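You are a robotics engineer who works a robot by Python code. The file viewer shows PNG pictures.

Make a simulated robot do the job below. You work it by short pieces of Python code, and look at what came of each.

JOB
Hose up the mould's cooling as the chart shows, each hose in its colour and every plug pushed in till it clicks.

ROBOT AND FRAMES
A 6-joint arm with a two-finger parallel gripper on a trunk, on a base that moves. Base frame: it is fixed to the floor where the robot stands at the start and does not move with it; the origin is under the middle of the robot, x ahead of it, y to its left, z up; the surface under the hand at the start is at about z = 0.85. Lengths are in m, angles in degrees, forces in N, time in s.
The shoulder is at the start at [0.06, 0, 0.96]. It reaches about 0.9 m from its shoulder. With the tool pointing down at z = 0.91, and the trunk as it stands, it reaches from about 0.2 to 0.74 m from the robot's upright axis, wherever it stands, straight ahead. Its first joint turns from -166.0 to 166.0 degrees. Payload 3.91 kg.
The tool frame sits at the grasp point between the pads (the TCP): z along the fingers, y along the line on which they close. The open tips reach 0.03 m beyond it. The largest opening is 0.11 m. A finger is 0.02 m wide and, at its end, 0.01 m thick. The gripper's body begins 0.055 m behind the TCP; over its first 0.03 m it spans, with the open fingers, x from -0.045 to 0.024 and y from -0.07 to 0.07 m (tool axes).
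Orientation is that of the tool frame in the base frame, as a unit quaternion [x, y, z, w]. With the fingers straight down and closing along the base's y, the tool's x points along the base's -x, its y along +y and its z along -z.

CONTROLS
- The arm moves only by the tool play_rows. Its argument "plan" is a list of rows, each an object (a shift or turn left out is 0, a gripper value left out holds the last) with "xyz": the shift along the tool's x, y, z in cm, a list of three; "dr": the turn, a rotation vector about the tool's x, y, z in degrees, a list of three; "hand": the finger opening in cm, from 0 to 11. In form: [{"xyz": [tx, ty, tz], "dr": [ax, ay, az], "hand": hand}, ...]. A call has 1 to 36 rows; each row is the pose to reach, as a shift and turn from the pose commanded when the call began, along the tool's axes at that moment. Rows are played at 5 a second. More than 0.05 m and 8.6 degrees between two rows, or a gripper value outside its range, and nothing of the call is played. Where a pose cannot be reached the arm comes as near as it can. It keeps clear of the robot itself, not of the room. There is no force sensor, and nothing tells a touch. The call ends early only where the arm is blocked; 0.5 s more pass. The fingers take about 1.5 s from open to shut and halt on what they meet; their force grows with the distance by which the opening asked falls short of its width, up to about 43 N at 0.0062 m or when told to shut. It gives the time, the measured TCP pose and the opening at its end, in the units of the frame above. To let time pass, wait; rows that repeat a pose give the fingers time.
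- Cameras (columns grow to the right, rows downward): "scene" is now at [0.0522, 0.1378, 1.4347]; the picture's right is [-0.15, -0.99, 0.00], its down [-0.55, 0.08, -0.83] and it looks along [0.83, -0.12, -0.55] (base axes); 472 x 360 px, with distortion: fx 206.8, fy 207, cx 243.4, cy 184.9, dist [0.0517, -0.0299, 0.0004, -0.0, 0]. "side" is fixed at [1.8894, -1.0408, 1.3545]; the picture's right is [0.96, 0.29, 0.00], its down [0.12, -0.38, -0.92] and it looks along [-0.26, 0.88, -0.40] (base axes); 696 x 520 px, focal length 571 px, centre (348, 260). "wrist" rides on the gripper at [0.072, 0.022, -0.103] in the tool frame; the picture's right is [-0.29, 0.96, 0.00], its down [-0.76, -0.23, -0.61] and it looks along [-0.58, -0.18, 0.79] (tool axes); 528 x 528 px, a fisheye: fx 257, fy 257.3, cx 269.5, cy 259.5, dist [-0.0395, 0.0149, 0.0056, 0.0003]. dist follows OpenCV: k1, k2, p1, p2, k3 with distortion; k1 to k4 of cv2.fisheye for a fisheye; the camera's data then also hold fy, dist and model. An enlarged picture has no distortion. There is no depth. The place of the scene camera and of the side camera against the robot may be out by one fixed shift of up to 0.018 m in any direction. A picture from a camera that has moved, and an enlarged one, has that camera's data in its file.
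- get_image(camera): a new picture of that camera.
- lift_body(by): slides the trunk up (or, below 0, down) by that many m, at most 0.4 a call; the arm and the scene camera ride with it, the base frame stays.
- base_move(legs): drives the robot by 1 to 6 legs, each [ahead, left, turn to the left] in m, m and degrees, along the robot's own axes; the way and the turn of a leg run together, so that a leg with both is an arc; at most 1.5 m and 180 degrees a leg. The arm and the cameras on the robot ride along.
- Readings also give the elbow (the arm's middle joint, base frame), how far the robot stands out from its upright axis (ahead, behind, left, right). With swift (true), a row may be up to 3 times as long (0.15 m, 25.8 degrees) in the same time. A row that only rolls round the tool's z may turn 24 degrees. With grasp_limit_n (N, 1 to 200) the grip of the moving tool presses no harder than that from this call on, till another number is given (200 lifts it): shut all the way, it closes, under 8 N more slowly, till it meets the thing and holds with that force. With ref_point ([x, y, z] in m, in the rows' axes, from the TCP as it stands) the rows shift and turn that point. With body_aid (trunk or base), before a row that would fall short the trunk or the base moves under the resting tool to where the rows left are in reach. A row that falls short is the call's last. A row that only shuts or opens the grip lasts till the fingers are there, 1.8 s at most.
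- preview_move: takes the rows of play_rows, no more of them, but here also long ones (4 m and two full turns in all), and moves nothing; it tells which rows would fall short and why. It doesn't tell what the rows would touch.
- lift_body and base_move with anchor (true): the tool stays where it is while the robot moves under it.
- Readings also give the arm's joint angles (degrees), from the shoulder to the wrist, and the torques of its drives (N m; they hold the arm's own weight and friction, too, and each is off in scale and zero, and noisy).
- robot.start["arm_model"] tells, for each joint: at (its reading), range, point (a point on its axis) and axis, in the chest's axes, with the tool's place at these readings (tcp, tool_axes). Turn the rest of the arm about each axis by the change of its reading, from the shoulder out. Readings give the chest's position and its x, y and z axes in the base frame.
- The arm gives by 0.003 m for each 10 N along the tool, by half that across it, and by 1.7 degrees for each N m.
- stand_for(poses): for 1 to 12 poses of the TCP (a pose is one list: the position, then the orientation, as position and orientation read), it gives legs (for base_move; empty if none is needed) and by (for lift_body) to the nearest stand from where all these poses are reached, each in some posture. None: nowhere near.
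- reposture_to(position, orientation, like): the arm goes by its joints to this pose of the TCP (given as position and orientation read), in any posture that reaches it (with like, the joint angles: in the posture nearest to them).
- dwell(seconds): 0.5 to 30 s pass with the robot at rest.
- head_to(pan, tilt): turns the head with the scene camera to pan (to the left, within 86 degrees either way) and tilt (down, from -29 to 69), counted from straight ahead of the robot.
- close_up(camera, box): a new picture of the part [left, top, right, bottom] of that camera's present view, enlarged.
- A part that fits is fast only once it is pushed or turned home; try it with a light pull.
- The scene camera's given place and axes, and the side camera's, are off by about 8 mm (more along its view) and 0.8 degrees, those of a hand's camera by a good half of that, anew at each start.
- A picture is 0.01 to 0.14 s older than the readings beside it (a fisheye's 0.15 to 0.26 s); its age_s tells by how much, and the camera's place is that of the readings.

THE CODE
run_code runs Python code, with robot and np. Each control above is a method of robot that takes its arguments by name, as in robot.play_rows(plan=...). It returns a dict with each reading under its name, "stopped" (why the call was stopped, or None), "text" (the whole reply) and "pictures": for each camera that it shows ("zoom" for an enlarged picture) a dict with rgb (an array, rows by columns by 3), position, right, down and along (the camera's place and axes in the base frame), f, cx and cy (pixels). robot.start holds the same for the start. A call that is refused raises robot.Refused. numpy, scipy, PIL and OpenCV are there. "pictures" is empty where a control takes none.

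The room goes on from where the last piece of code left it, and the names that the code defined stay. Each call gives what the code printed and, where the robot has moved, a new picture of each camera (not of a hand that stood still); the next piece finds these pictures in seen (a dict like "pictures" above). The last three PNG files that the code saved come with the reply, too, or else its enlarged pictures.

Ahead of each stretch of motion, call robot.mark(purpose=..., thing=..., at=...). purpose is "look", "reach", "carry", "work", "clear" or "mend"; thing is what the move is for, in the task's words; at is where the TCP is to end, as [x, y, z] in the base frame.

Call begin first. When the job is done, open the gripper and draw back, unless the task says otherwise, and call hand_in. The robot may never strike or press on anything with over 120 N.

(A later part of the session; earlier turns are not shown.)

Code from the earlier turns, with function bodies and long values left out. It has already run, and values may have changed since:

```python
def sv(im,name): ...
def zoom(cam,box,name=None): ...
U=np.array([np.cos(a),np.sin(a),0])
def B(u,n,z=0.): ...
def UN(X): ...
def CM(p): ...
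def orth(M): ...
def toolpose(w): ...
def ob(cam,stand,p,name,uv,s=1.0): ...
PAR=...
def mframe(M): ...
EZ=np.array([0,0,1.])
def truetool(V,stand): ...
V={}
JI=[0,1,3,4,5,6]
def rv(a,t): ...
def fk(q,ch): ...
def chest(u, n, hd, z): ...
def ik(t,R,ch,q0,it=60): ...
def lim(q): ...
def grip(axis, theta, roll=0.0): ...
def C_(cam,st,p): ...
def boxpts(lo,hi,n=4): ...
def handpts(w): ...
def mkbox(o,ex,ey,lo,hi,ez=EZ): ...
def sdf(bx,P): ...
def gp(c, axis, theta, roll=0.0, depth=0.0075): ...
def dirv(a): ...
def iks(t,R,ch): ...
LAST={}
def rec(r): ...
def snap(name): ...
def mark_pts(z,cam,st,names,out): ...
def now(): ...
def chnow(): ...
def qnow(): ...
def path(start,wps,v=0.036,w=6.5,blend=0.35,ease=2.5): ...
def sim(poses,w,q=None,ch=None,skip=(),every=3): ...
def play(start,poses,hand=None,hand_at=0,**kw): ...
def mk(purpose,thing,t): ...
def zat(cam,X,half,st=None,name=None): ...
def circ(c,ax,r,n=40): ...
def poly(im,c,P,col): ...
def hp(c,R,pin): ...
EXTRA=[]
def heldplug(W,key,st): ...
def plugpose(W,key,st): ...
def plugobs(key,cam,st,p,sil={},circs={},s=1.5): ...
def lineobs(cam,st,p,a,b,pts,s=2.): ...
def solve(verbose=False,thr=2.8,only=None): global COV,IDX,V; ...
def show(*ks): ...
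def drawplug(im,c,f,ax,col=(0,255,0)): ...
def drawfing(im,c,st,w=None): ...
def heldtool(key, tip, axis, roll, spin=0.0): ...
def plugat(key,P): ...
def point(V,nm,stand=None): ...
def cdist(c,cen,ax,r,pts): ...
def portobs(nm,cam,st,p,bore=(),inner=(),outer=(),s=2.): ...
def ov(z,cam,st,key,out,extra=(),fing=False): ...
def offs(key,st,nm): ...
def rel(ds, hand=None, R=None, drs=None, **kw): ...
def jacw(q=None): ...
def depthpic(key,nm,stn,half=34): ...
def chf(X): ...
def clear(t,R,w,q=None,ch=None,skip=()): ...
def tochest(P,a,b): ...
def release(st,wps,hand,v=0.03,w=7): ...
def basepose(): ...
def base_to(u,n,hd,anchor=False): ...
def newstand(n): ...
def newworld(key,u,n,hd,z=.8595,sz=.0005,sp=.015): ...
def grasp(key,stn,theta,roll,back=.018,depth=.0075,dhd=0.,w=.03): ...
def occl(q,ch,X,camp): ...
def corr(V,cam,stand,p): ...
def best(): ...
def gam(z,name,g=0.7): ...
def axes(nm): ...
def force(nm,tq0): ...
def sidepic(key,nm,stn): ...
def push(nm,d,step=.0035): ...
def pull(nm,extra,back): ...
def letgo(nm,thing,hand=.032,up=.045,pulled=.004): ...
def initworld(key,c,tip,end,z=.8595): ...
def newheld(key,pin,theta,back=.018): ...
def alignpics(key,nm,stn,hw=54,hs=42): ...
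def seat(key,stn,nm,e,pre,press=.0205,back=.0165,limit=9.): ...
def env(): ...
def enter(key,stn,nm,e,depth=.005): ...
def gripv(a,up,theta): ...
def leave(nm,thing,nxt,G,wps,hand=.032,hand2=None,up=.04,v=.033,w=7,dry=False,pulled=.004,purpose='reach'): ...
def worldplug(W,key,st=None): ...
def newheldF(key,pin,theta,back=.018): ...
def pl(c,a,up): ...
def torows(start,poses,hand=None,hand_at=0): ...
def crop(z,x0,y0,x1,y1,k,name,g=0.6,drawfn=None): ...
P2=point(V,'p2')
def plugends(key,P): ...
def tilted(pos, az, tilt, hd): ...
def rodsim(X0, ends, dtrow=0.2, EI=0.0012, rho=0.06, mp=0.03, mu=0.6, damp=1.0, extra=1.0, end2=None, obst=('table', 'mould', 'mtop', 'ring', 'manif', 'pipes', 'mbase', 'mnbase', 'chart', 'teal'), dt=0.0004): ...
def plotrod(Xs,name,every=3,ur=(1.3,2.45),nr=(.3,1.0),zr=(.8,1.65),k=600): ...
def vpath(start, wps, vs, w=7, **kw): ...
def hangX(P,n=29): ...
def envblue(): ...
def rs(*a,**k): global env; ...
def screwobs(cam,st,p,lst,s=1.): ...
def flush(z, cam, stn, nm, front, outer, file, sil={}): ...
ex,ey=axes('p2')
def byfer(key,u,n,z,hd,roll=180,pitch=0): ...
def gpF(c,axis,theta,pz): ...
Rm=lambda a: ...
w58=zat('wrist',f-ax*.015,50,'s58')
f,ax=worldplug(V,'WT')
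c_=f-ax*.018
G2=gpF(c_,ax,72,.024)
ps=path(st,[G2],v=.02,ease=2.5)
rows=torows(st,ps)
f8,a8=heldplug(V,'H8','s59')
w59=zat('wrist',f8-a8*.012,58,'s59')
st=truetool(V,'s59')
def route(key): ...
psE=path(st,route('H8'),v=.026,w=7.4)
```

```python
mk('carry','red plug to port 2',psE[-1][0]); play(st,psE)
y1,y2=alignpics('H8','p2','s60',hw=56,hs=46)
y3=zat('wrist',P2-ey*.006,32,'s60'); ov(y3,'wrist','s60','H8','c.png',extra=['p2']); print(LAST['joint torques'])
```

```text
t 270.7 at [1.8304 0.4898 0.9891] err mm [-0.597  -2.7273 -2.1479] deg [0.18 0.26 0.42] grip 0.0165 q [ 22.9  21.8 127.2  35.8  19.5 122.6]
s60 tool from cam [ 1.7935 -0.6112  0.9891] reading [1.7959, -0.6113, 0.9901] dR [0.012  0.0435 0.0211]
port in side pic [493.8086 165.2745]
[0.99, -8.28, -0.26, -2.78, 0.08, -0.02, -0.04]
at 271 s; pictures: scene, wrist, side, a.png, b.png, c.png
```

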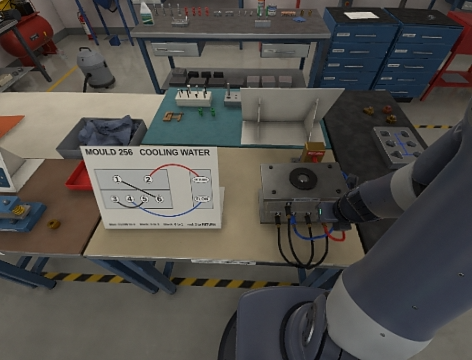

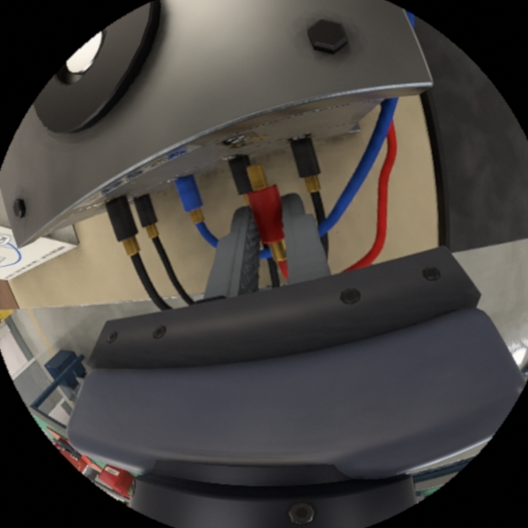

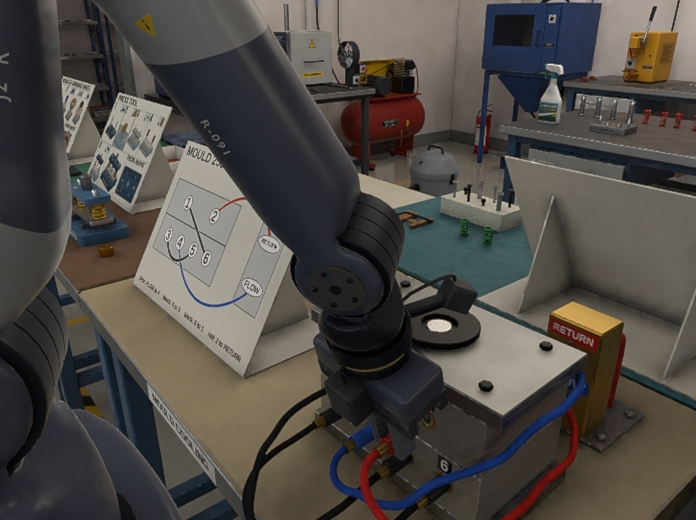

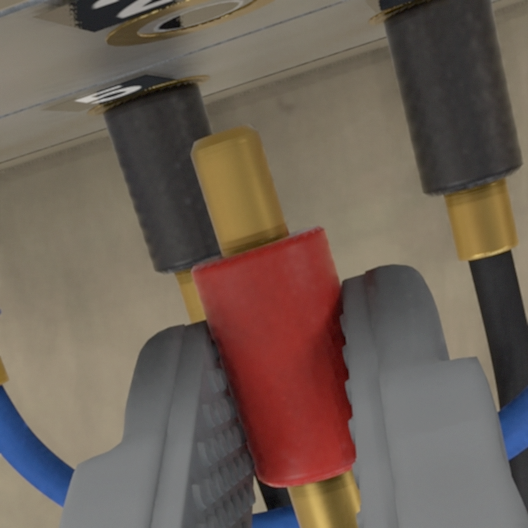

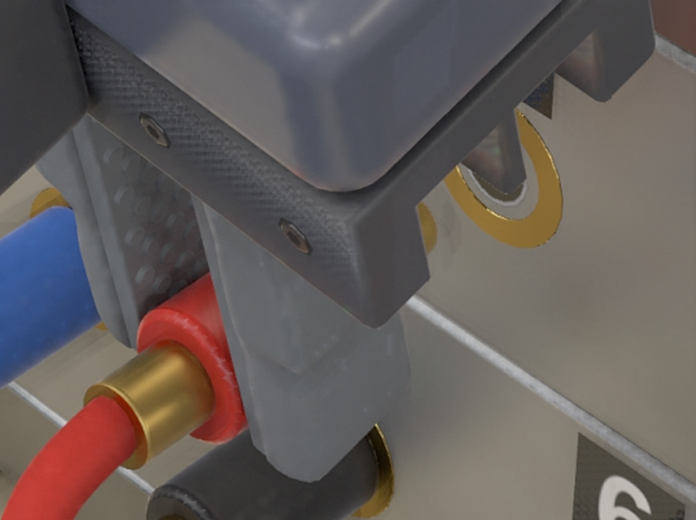

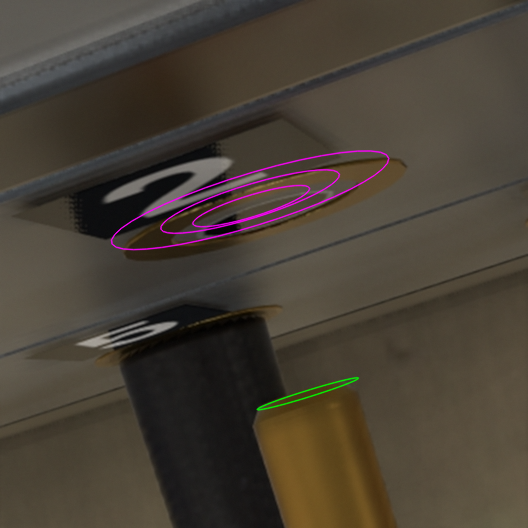

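```python
crop(y2,70,210,320,480,3,'a.png'); crop(y2,400,90,580,270,4,'b.png'); crop(y3,100,130,430,290,3,'c.png',g=.5)
```

```text
at 271 s; pictures: a.png, b.png, c.png
```

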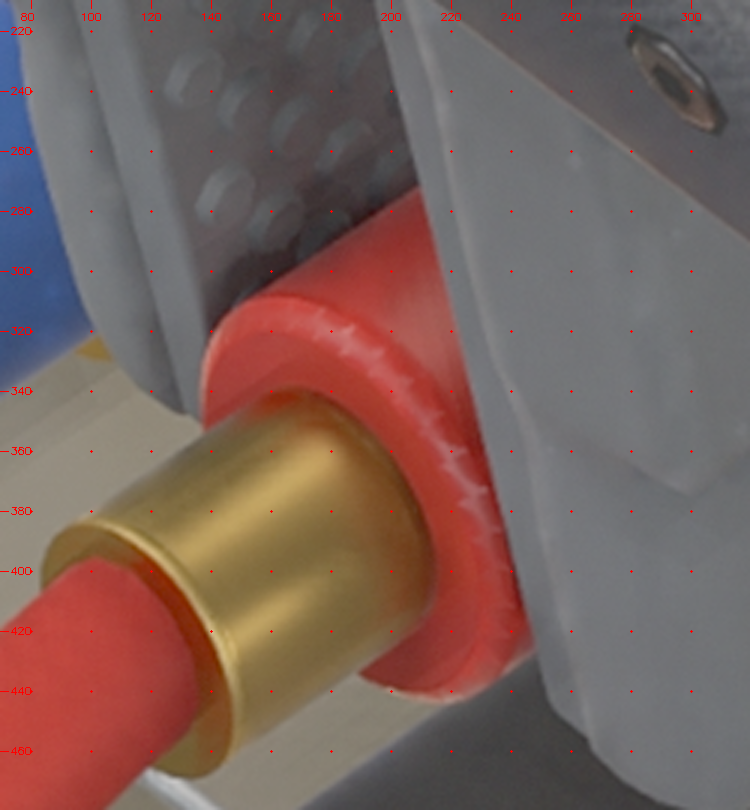

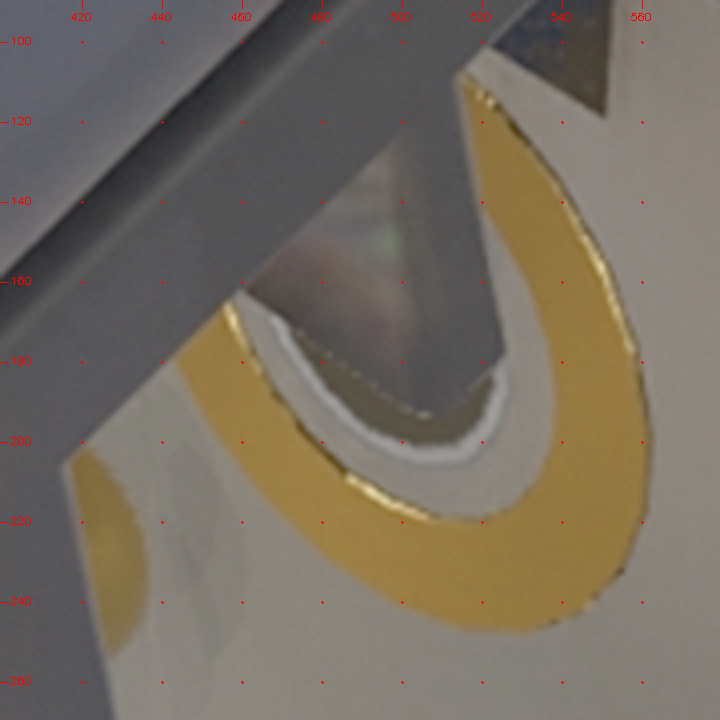

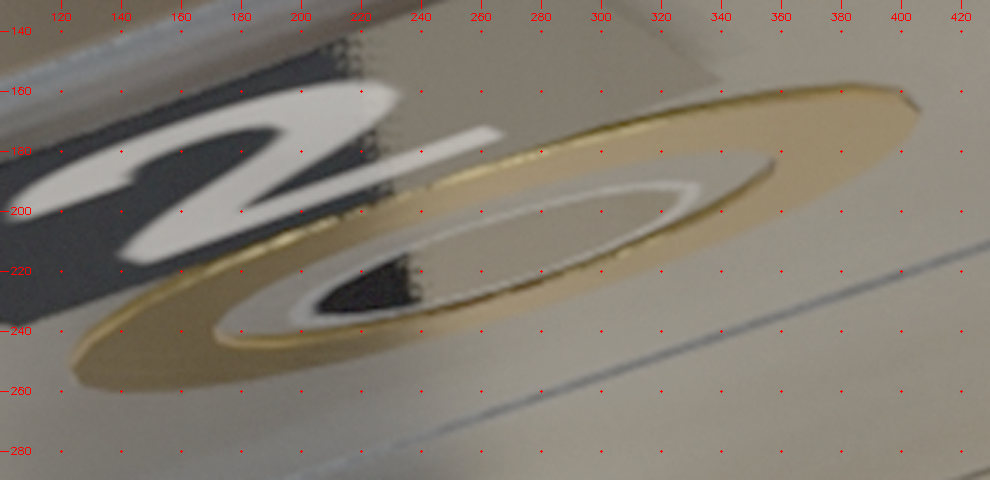

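```python
plugobs('H8','side','s60',y2,sil={'fer':[(105,379),(150,346),(152,458),(195,429)],'sleeve':[(160,303),(205,274),(232,437),(246,428)]},circs={'end':[(83,402),(100,383),(133,469),(150,440),(135,405)],'fer0':[(167,339),(195,355),(212,383),(215,402)],'tip':[(423,203),(434,222),(436,236),(428,252)]})
portobs('p2','side','s60',y2,bore=[(478,180),(495,198),(508,201),(521,192)],inner=[(517,219.5),(538,192),(532,162),(478,201),(462,177)],outer=[(562.5,200),(527,247.5),(480,226),(452,194),(540,138),(553,236)])
screwobs('side','s60',y2,[(-1,1,1,(294.5,236.5)),(-1,1,0,(153.5,130))],s=1.5)
plugobs('H8','wrist','s60',y1,sil={'nose':[(192,160),(219,248),(261,143),(287,230)],'sleeve':[(192,280),(205,318),(327,243),(339,282)],'fer':[(290,493),(300,522)]},circs={'front':[(193,268),(322,227)],'tip':[(222,131)]})
plugobs('H8','wrist','s60',y3,sil={'nose':[(254,432),(281,520),(361,405),(395,515)]},s=2.5)
portobs('p2','wrist','s60',y3,bore=[(204,232),(327,194)],inner=[(171,240),(358,184)],outer=[(123,252),(406,166),(150,260),(260,233),(385,158)],s=2.5)
solve(only=['H8','w_s60']); show('H8','w_s60'); e=offs('H8','s60','p2')
for n_,fn in EXTRA[-6:]: print(n_,np.round(fn(V),1))
ov(y1,'wrist','s60','H8','a.png',extra=['p2']); ov(y2,'side','s60','H8','b.png',extra=['p2']); ov(y3,'wrist','s60','H8','c.png',extra=['p2'])
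```

```text
rms 0.939
H8 [ 0.0168 -0.0004  0.0298  2.8138 -0.0236] +- [0.0001 0.0001 0.0003 0.0066 0.0032]
w_s60 [ 0.0005  0.0016 -0.0009 -0.0003 -0.0023 -0.0023] +- [0.0001 0.0002 0.0003 0.0013 0.0016 0.0014]
nose - port: right, in, up (mm) [ -2.13 -13.19  -3.3 ] +- [0.15 0.18 0.32] axis right/up (deg) [-1.69 -0.44] +- [0.2  0.36]
H8 side s60 [-1.   0.3  0.2  0.8  1.2  0.7 -0.   0.4 -1.1 -0.1 -1.  -0.6 -0.6  0.  -0.3 -0.5 -0.3  0.3  0.7  1.  -0.1]
p2 ring side s60 [ 0.  -1.1 -1.2 -1.2 -2.  -0.7 -0.3 -1.9 -1.3 -1.3 -1.9 -1.  -1.  -0.  -2.1]
screws side s60 [0.8 0.  1.5 0.4]
H8 wrist s60 [ 0.4  1.2  1.1  0.9  0.7  0.5 -0.5 -0.1  0.4 -0.  -0.1  0.3 -0.9]
H8 wrist s60 [0.5 1.  1.5 1.8]
p2 ring wrist s60 [-1.4 -0.9 -2.1 -1.5 -1.1 -0.5 -1.3  0.8  0.3]
at 271 s; pictures: a.png, b.png, c.png
```

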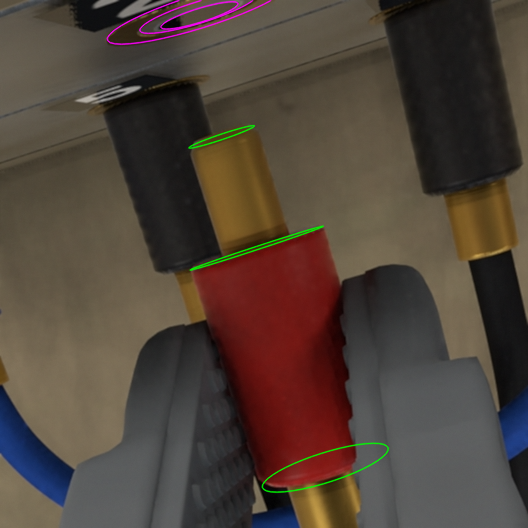

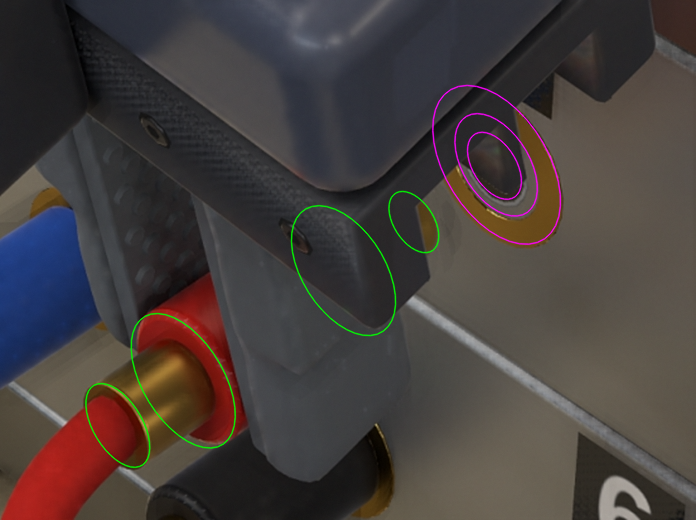

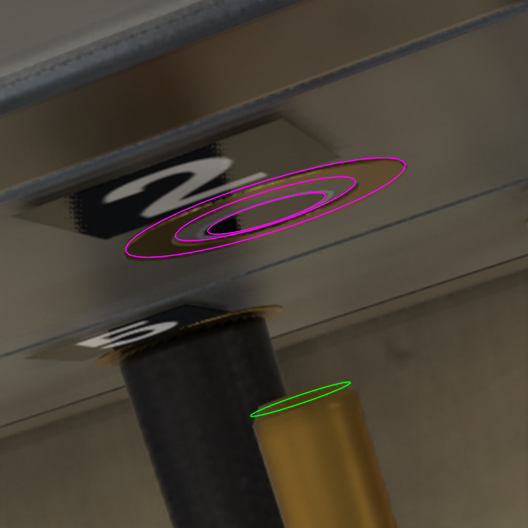

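```python
tq0=np.array(LAST['joint torques'])[JI]
t_,R_=truetool(V,'s60'); f_,a_=heldplug(V,'H8','s60'); tip=f_+a_*V['len'][0]; w_=np.cross(a_,ey); lat=.0017*ex+.0021*EZ-np.cross(w_,tip-t_)
mk('work','plug into port 2',t_+ey*.027)
rel([lat*a+ey*x for a,x in[(.5,.003),(1,.0065),(1,.0095)]],R=R_,drs=[w_*a for a in(.5,1,1)])
newstand('s61'); y2=zat('side',P2-ey*.025,46,'s61'); y3=zat('wrist',P2-ey*.006,32,'s61')
crop(y2,70,200,330,480,3,'a.png'); gam(y2,'b.png'); crop(y3,80,100,460,480,2,'c.png',g=.5)
```

```text
t 271.7 cam [1.83   0.4993 0.9931] tcp [1.8321 0.4999 0.9912] grip 0.0165 tq [0.24, -7.45, 0.08, -3.56, 0.16, -0.14, -0.08]
s61 tool from cam [ 1.7985 -0.6031  0.9931] reading [1.8005, -0.6038, 0.9912] dR [0.0899 0.0554 0.0068]
at 272 s; pictures: scene, wrist, side, a.png, b.png, c.png
```

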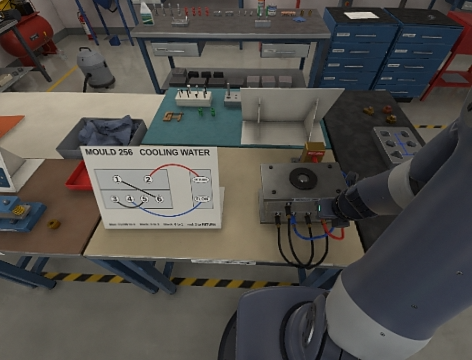

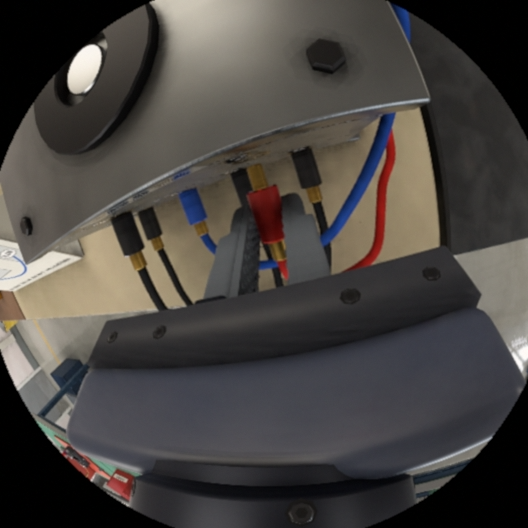

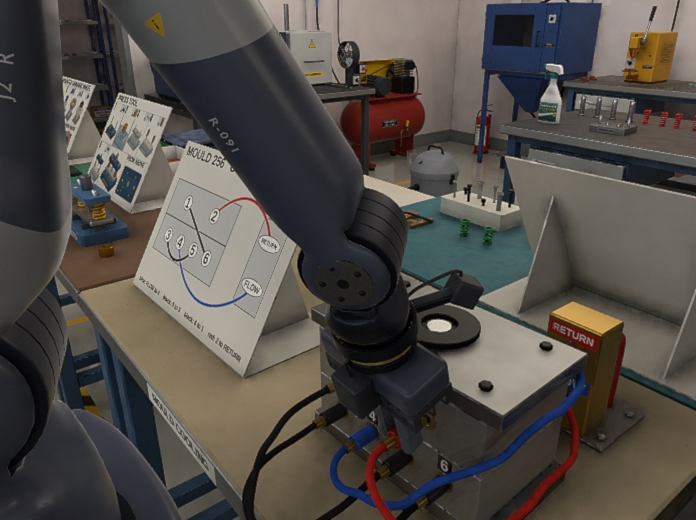

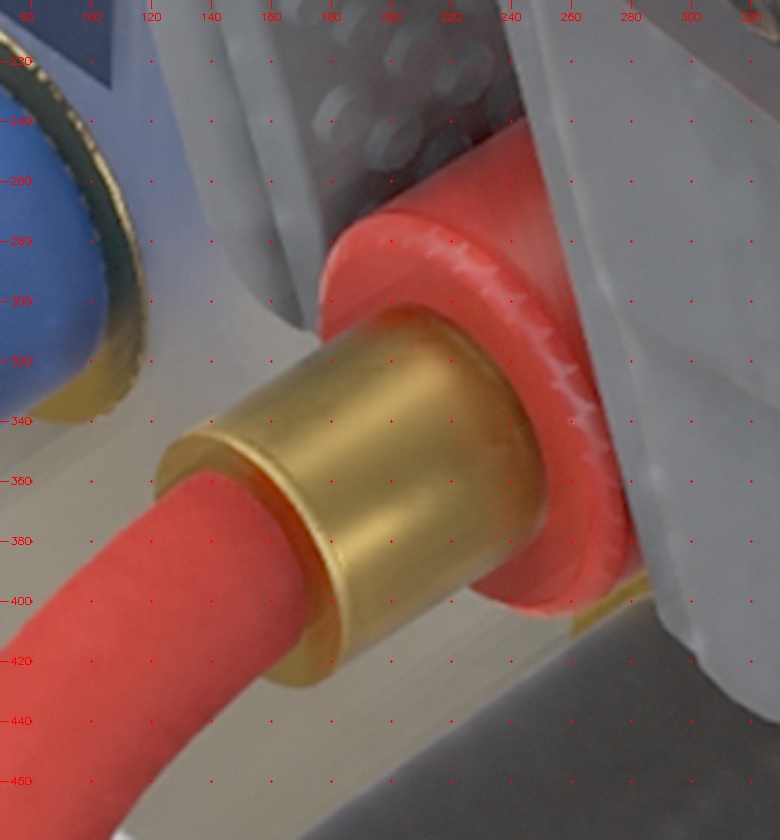

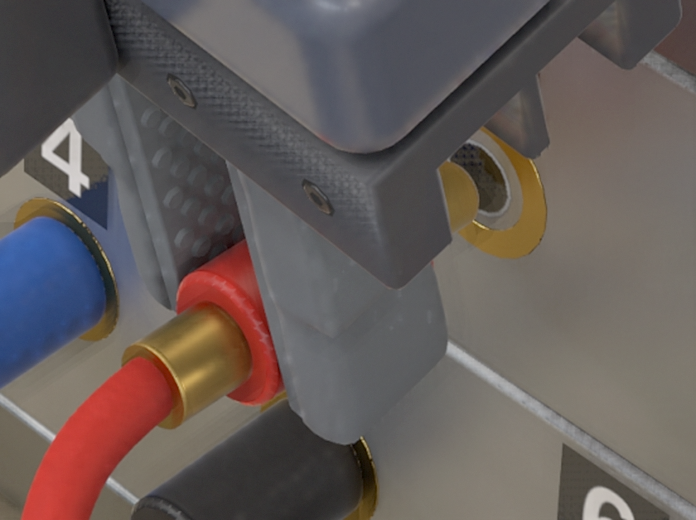

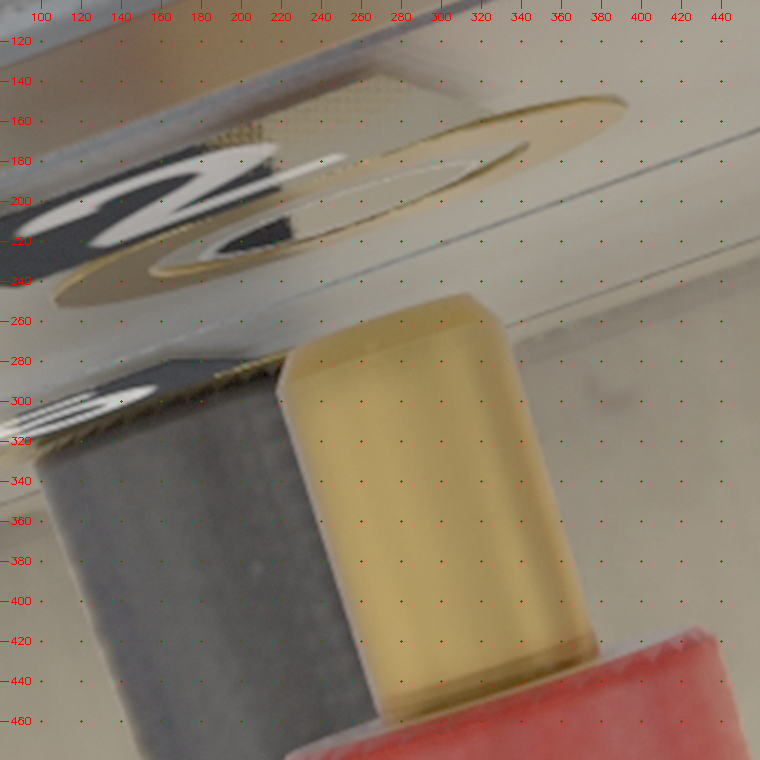

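```python
plugobs('H8','side','s61',y2,sil={'fer':[(145,338),(190,307),(188,419),(228,394)],'sleeve':[(198,266),(242,241),(270,397)]},circs={'end':[(121,362),(138,343.5),(170,429),(187,400)],'fer0':[(205,301),(232,316),(249,345),(252,363)],'tip':[(452,163),(470,176),(478,200)]})
screwobs('side','s61',y2,[(-1,1,1,(317.5,198)),(-1,1,0,(181,92))],s=1.5)
plugobs('H8','wrist','s61',y3,sil={'nose':[(219,300),(270,455),(334,266),(379,420)]},s=2.5)
portobs('p2','wrist','s61',y3,bore=[(187,226)],inner=[(153,235),(344,172)],outer=[(105,249),(393,152),(130,250),(375,148)],s=2.5)
solve(only=['H8','w_s60','w_s61']); show('H8','w_s61'); e=offs('H8','s61','p2')
for n_,fn in EXTRA[-4:]: print(n_,np.round(fn(V),1))
ov(y2,'side','s61','H8','b.png',extra=['p2']); ov(y3,'wrist','s61','H8','c.png',extra=['p2'])
```

```text
rms 0.981
H8 [ 0.0169 -0.0004  0.0295  2.8133 -0.0242] +- [0.0001 0.0001 0.0003 0.0051 0.0028]
w_s61 [ 0.0007  0.0003 -0.0021 -0.0002 -0.0023 -0.0023] +- [0.0001 0.0002 0.0002 0.0012 0.0015 0.0015]
nose - port: right, in, up (mm) [ 0.   -4.51  0.07] +- [0.15 0.17 0.3 ] axis right/up (deg) [ 0.13 -0.01] +- [0.18 0.28]
H8 side s61 [-0.8  0.4  0.2  0.9  1.5  0.1 -1.1 -0.9 -0.1 -0.8 -1.1 -0.2 -0.7 -0.6 -0.4  0.5 -0.4  0.6]
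screws side s61 [ 0.9 -0.1  1.4 -0.2]
H8 wrist s61 [0.6 0.2 2.2 1.6]
p2 ring wrist s61 [-1.4 -2.3 -1.9 -1.1 -1.2 -0.2 -0.4]
at 272 s; pictures: b.png, c.png
```

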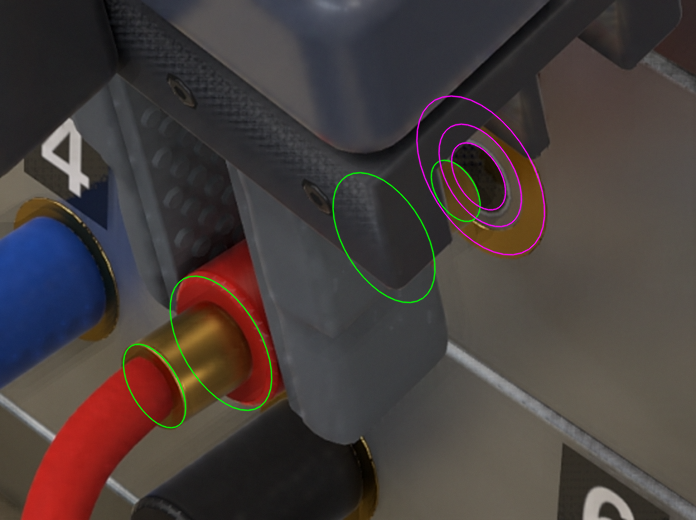

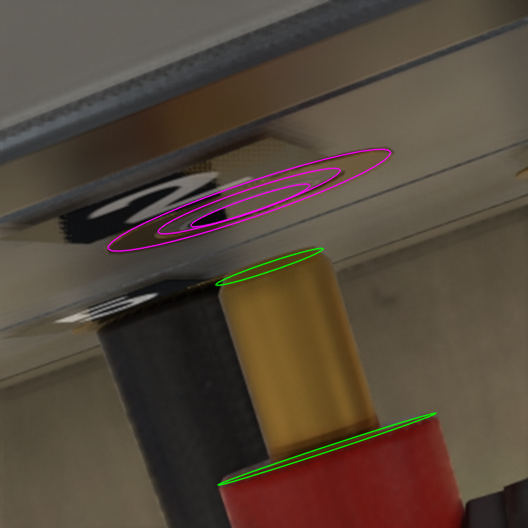

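```python
tq0=np.array(LAST['joint torques'])[JI]; t_,R_=truetool(V,'s61')
rel([-EZ*.0004+ey*x for x in(.003,.0055,.0075,.0095)],R=R_)
F=force('p2',tq0); _=sidepic('H8','p2','s62')
```

```text
t 272.8 cam [1.8297 0.5071 0.9921] tcp [1.8306 0.5084 0.9923] grip 0.0165 tq [1.3, -7.97, 0.37, -4.95, 0.26, -0.6, -0.07]
force right,in,up [2.6 0.8 1.5]
s62 tool from cam [ 1.8025 -0.5964  0.9921] reading [1.804, -0.5959, 0.9923] dR [ 0.1723 -0.0399  0.0149]
sleeve front - port by readings (mm) [ -0.3 -10.6   1.2] axis right/up [-0.1 -0.2]
at 273 s; pictures: scene, wrist, side, a.png, b.png
```

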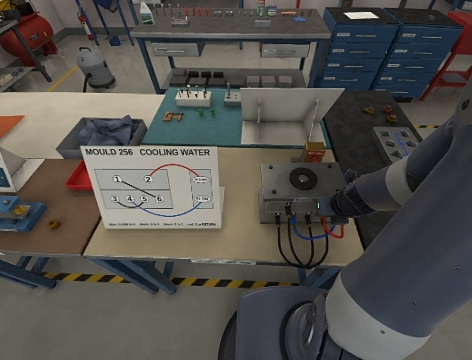

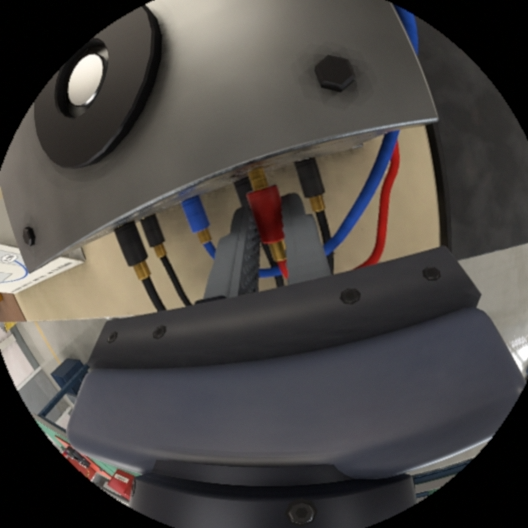

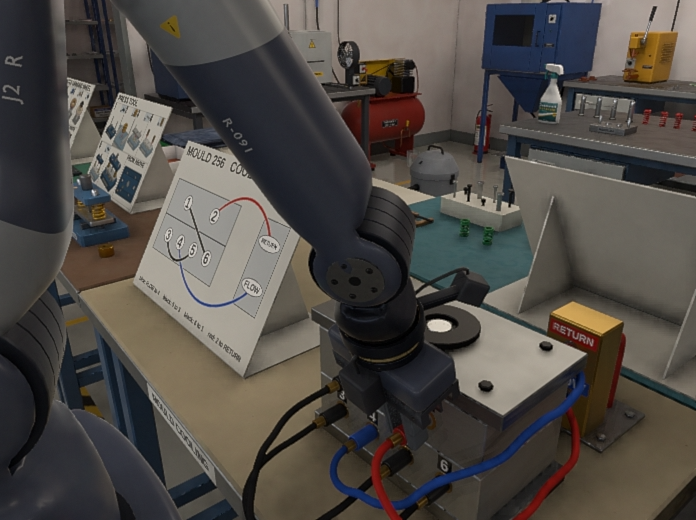

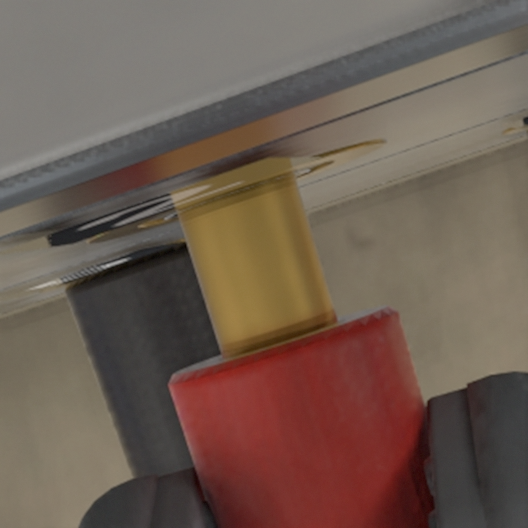

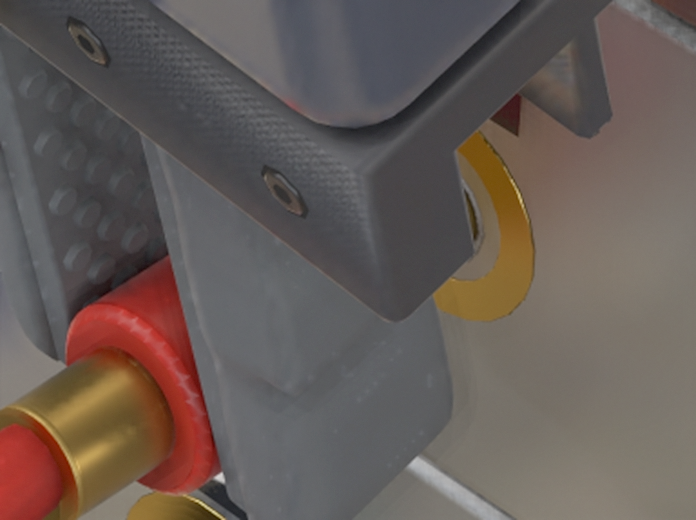

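```python
push('p2',.0215); force('p2',tq0); zA,zB=sidepic('H8','p2','s63')
```

```text
t 274.3 cam [1.8296 0.5193 0.9923] tcp [1.8305 0.5186 0.9934] grip 0.0165 tq [-2.86, -11.03, 0.37, -13.96, 1.61, -3.15, 0.04]
force right,in,up [-2.3 24.2  0.6]
s63 tool from cam [ 1.8093 -0.5863  0.9923] reading [1.8096, -0.5874, 0.9934] dR [0.0714 0.1557 0.0277]
sleeve front - port by readings (mm) [0.  0.2 1.4] axis right/up [-0.3 -1.1]
at 274 s; pictures: scene, wrist, side, a.png, b.png
```

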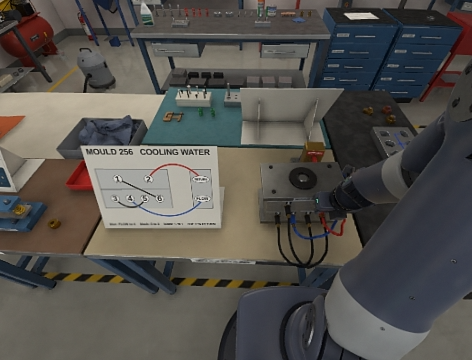

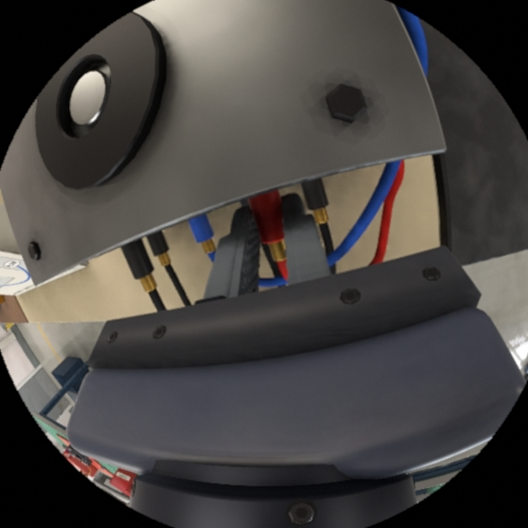

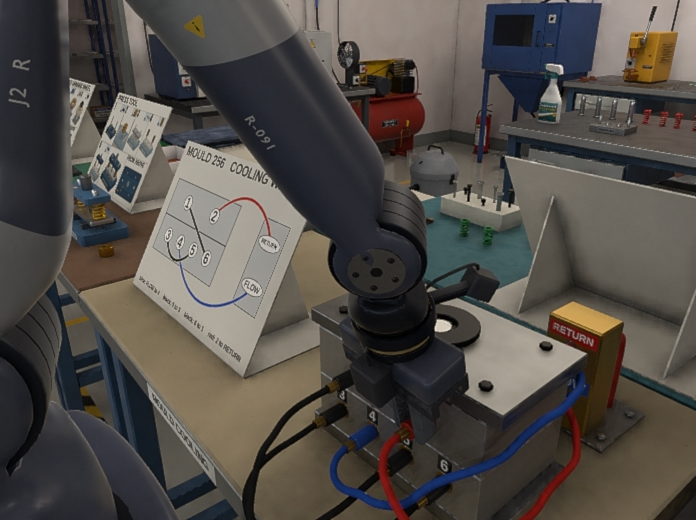

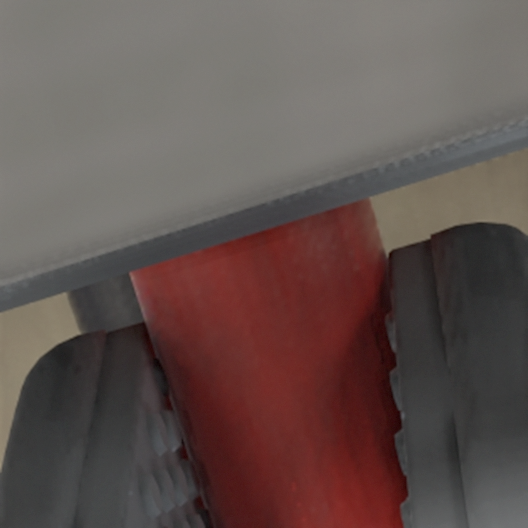

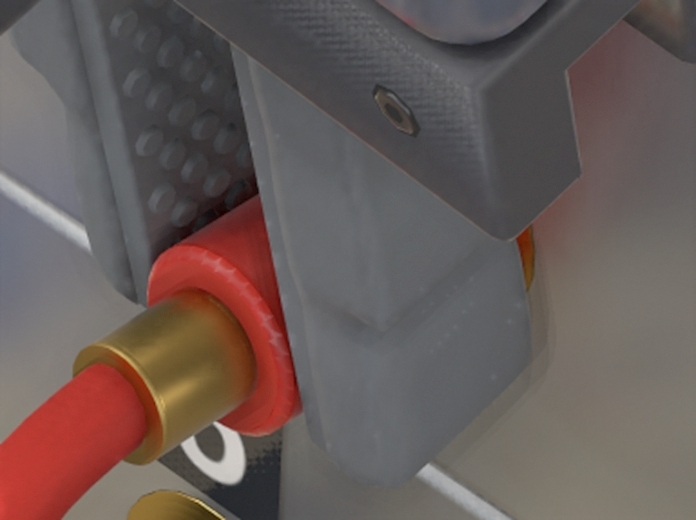

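```python
def seated(z,cam,stn,nms,file):
    im=np.clip((z['rgb']/255.)**.7*255,0,255).astype(np.uint8); c=C_(cam,stn,z)
    for nm in nms:
        ex_,ey_=axes(nm); X=point(V,nm)
        for s,r in[(0,V['rad'][1]),(V['len'][1],V['rad'][1]),(V['len'][2],V['rad'][2])]: poly(im,c,circ(X+ey_*s,ey_,r),(0,255,0))
    sv(im,file)
seated(zB,'side','s63',['p2'],'c.png')
pull('p2',0,.017); force('p2',tq0); zA,zB=sidepic('H8','p2','s64'); seated(zB,'side','s64',['p2'],'b.png')
```

```text
t 275.4 cam [1.8291 0.5174 0.9921] tcp [1.8296 0.5203 0.9919] grip 0.0165 tq [2.18, -7.96, 0.37, -0.7, -0.28, 0.56, 0.05]
force right,in,up [  2.5 -10.3   5.7]
s64 tool from cam [ 1.8078 -0.5876  0.9921] reading [1.8098, -0.5854, 0.9919] dR [ 0.0564 -0.018  -0.0272]
sleeve front - port by readings (mm) [-0.6  0.7  1.1] axis right/up [-0.1  0.2]
at 275 s; pictures: scene, wrist, side, c.png, a.png, b.png
```

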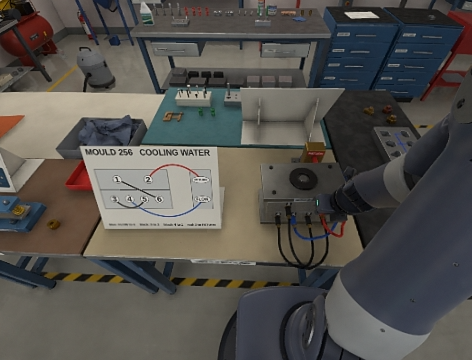

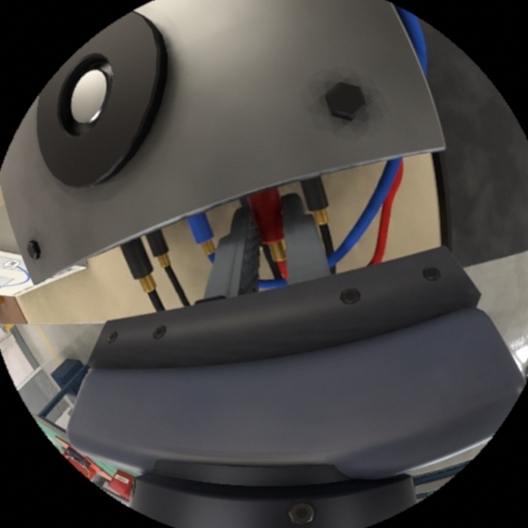

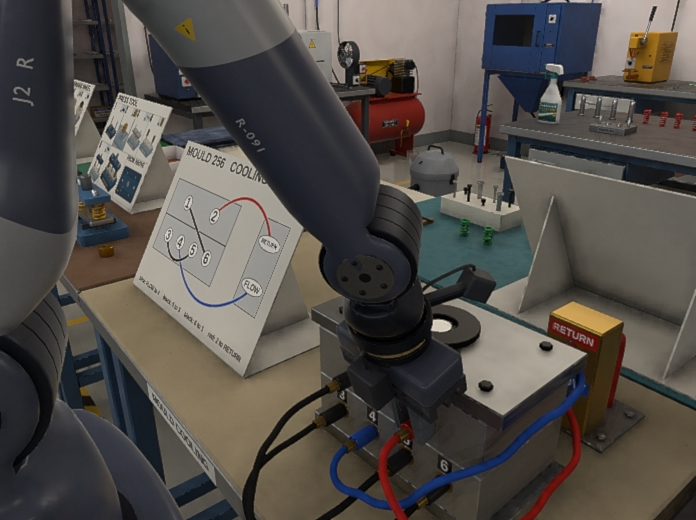

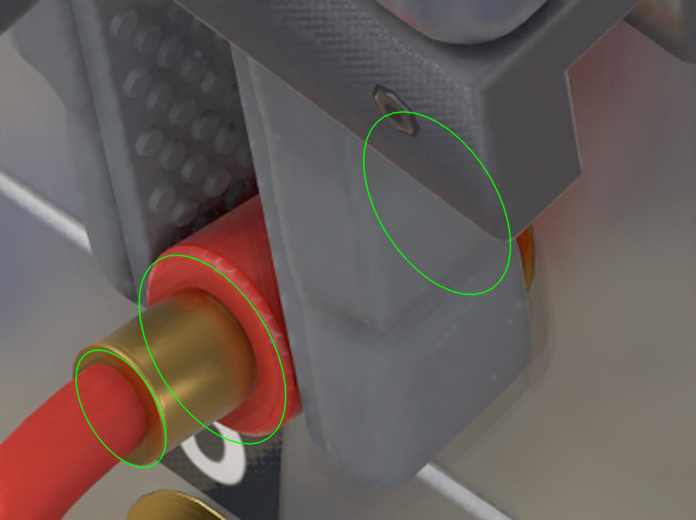

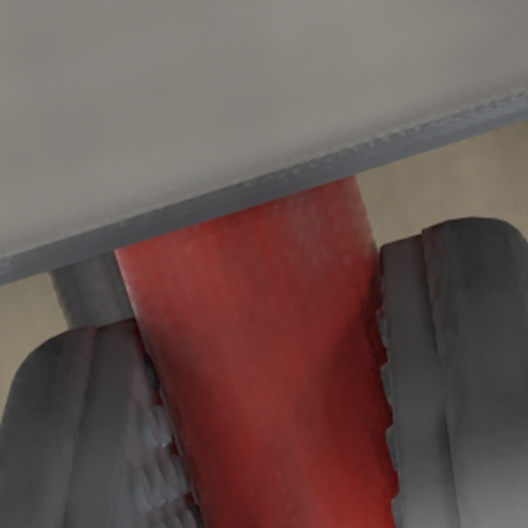

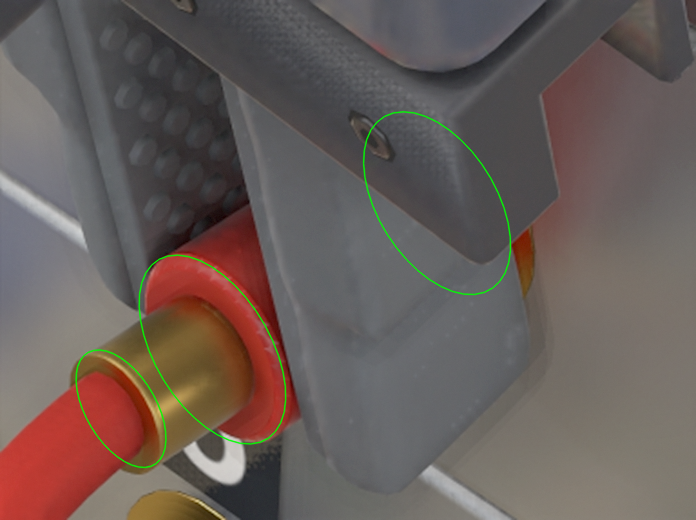

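```python
st=best(); st=(st[0]-ey*.004,st[1]); w1=(st[0]-st[1][:,2]*.05-ey*.003,st[1]); fin=(B(1.86,.665,1.24),rv(U,np.radians(8))@st[1])
ps=path(st,[w1,(B(1.835,.52,1.13),st[1]),fin],v=.03); sim(ps,.04,every=2)
rows=[{'hand':3.4}]+torows(st,ps,.034)
for r_ in rows[6:]: r_['hand']=6.0
mk('clear','red plug in port 2',fin[0]); r=rec(robot.play_rows(plan=rows)); print(r['stopped'],UN(now()[0]),LAST['grip_width'])
newstand('s65'); wv=zat('wrist',B(1.85,.745,.935),45,'s65'); gam(wv,'a.png')
sv1=zat('side',B(1.775,.52,.935),95,'s65'); seated(sv1,'side','s65',['p1','p2','p3','p4','p5','p6'],'b.png'); gam(sv1,'c.png')
```

```text
0 [1.8299 0.5127 0.9973] [ 21  22 124  32  20 130]  [(0.0112, 'mould', 'hand'), (0.0182, 'mtop', 'hand')]
2 [1.833  0.4986 1.0384] [ 22  13 125  24  28 138]  [(0.0255, 'mtop', 'hand'), (0.029, 'mould', 'hand')]
4 [1.8343 0.5102 1.0934] [ 22   6 119  17  40 147]  [(0.0479, 'ring', 'hand'), (0.0495, 'mtop', 'hand')]
6 [1.8378 0.536  1.141 ] [ 21   5 111  15  48 151]  [(0.0816, 'ring', 'hand'), (0.0887, 'mtop', 'hand')]
8 [1.8454 0.5804 1.1758] [ 20   8 101  14  52 153]  [(0.1132, 'ring', 'hand'), (0.1232, 'mtop', 'hand')]
10 [1.8532 0.6255 1.21  ] [ 19  12  91  14  55 155]  [(0.1475, 'ring', 'hand'), (0.1575, 'mtop', 'hand')]
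12 [1.8592 0.6605 1.2366] [ 18  15  83  14  58 156]  [(0.1743, 'ring', 'hand'), (0.1842, 'mtop', 'hand')]
13 [1.86  0.665 1.24 ] [ 18  16  82  14  59 156]  [(0.1778, 'ring', 'hand'), (0.1877, 'mtop', 'hand')]
rows 14 max joint step 5.9 limit margin 15.6 worst ((0.0112, 'mould', 'hand'), 0)
None [1.8601 0.6661 1.2381] 0.0605
s65 tool from cam [ 1.9162 -0.4813  1.2381] reading [1.9187, -0.4806, 1.2377] dR [0.1492 0.0714 0.1621]
at 279 s; pictures: scene, wrist, side, a.png, b.png, c.png
```

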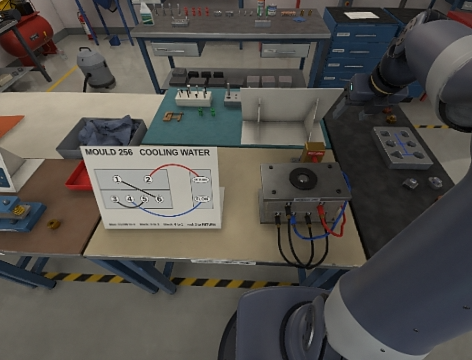

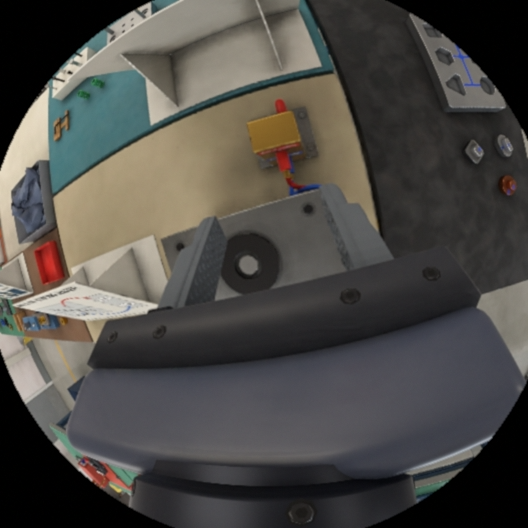

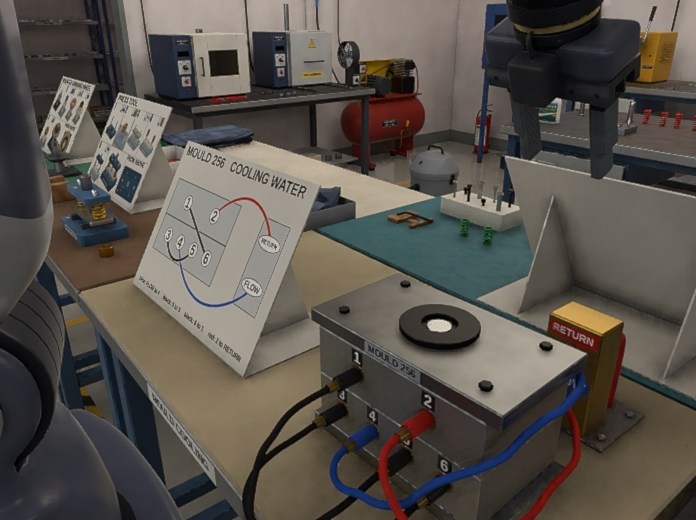

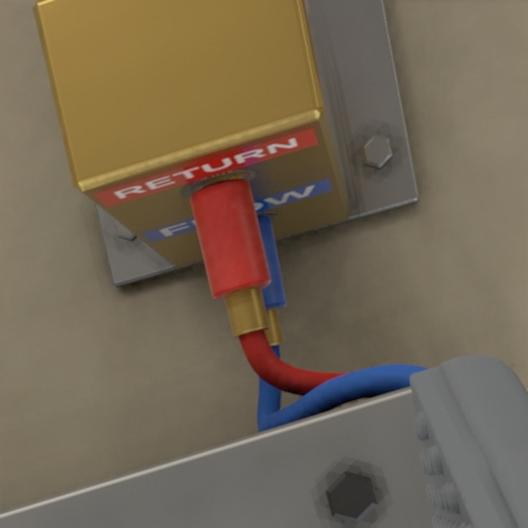

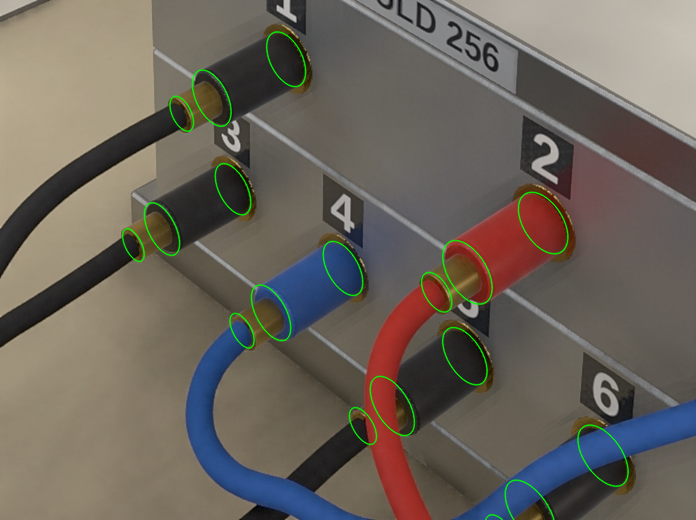

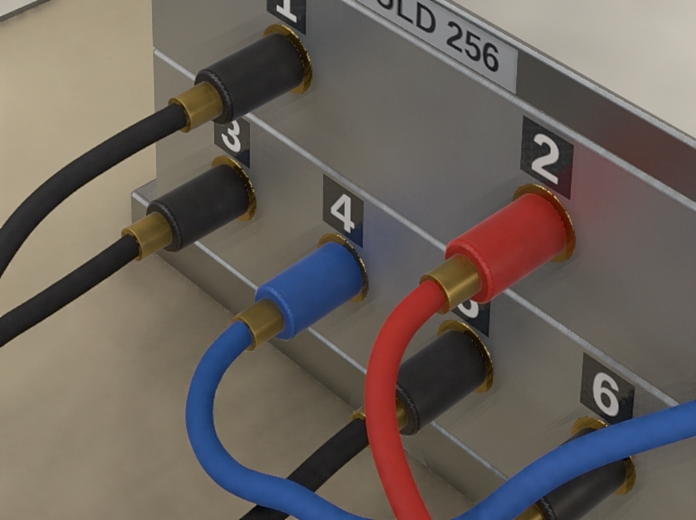

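```python
seated(wv,'wrist','s65',['RET','FLO'],'a.png'); zoom('scene',[75,140,230,240],'b.png'); zoom('scene',[250,150,375,280],'c.png')
```

```text
at 279 s; pictures: a.png, b.png, c.png
```

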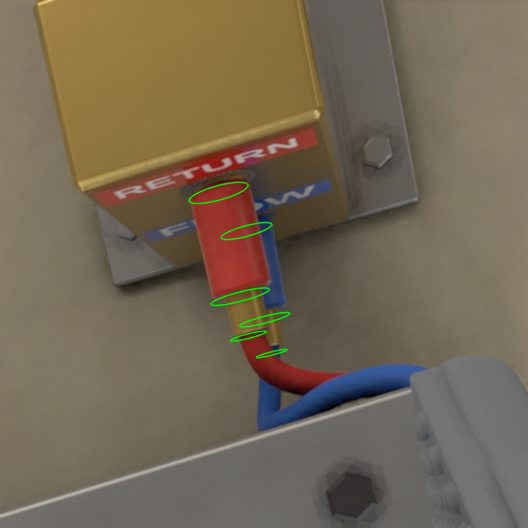

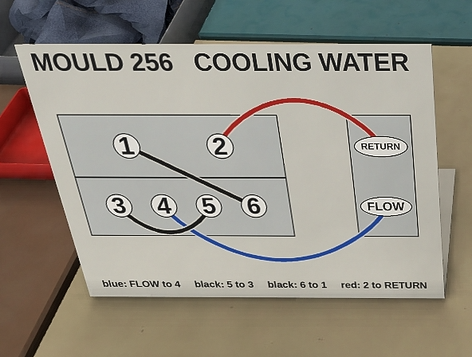

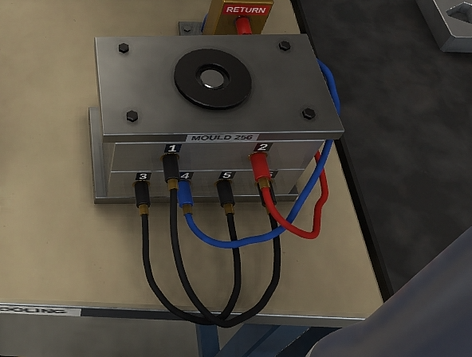

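```python
wv2=zat('wrist',B(1.85,.752,.91),22,'s65'); gam(wv2,'a.png',.55); ov(wv2,'wrist','s65',None,'b.png',extra=['RET','FLO'])
c=C_('wrist','s65',wv); print(UN(c['position']))
o2,ex2,ey2=mframe(V['Mn']); im=wv['rgb'].copy()
for z_ in(.861,1.003): poly(im,c,[o2+ex2*a+ey2*b+EZ*(z_-o2[2]) for a,b in[(-.034,0),(.034,0),(.034,.048),(-.034,.048),(-.034,0)]],(0,255,0))
sv(im,'c.png')
```

```text
[1.8885 0.6804 1.3591]
at 279 s; pictures: a.png, b.png, c.png
```

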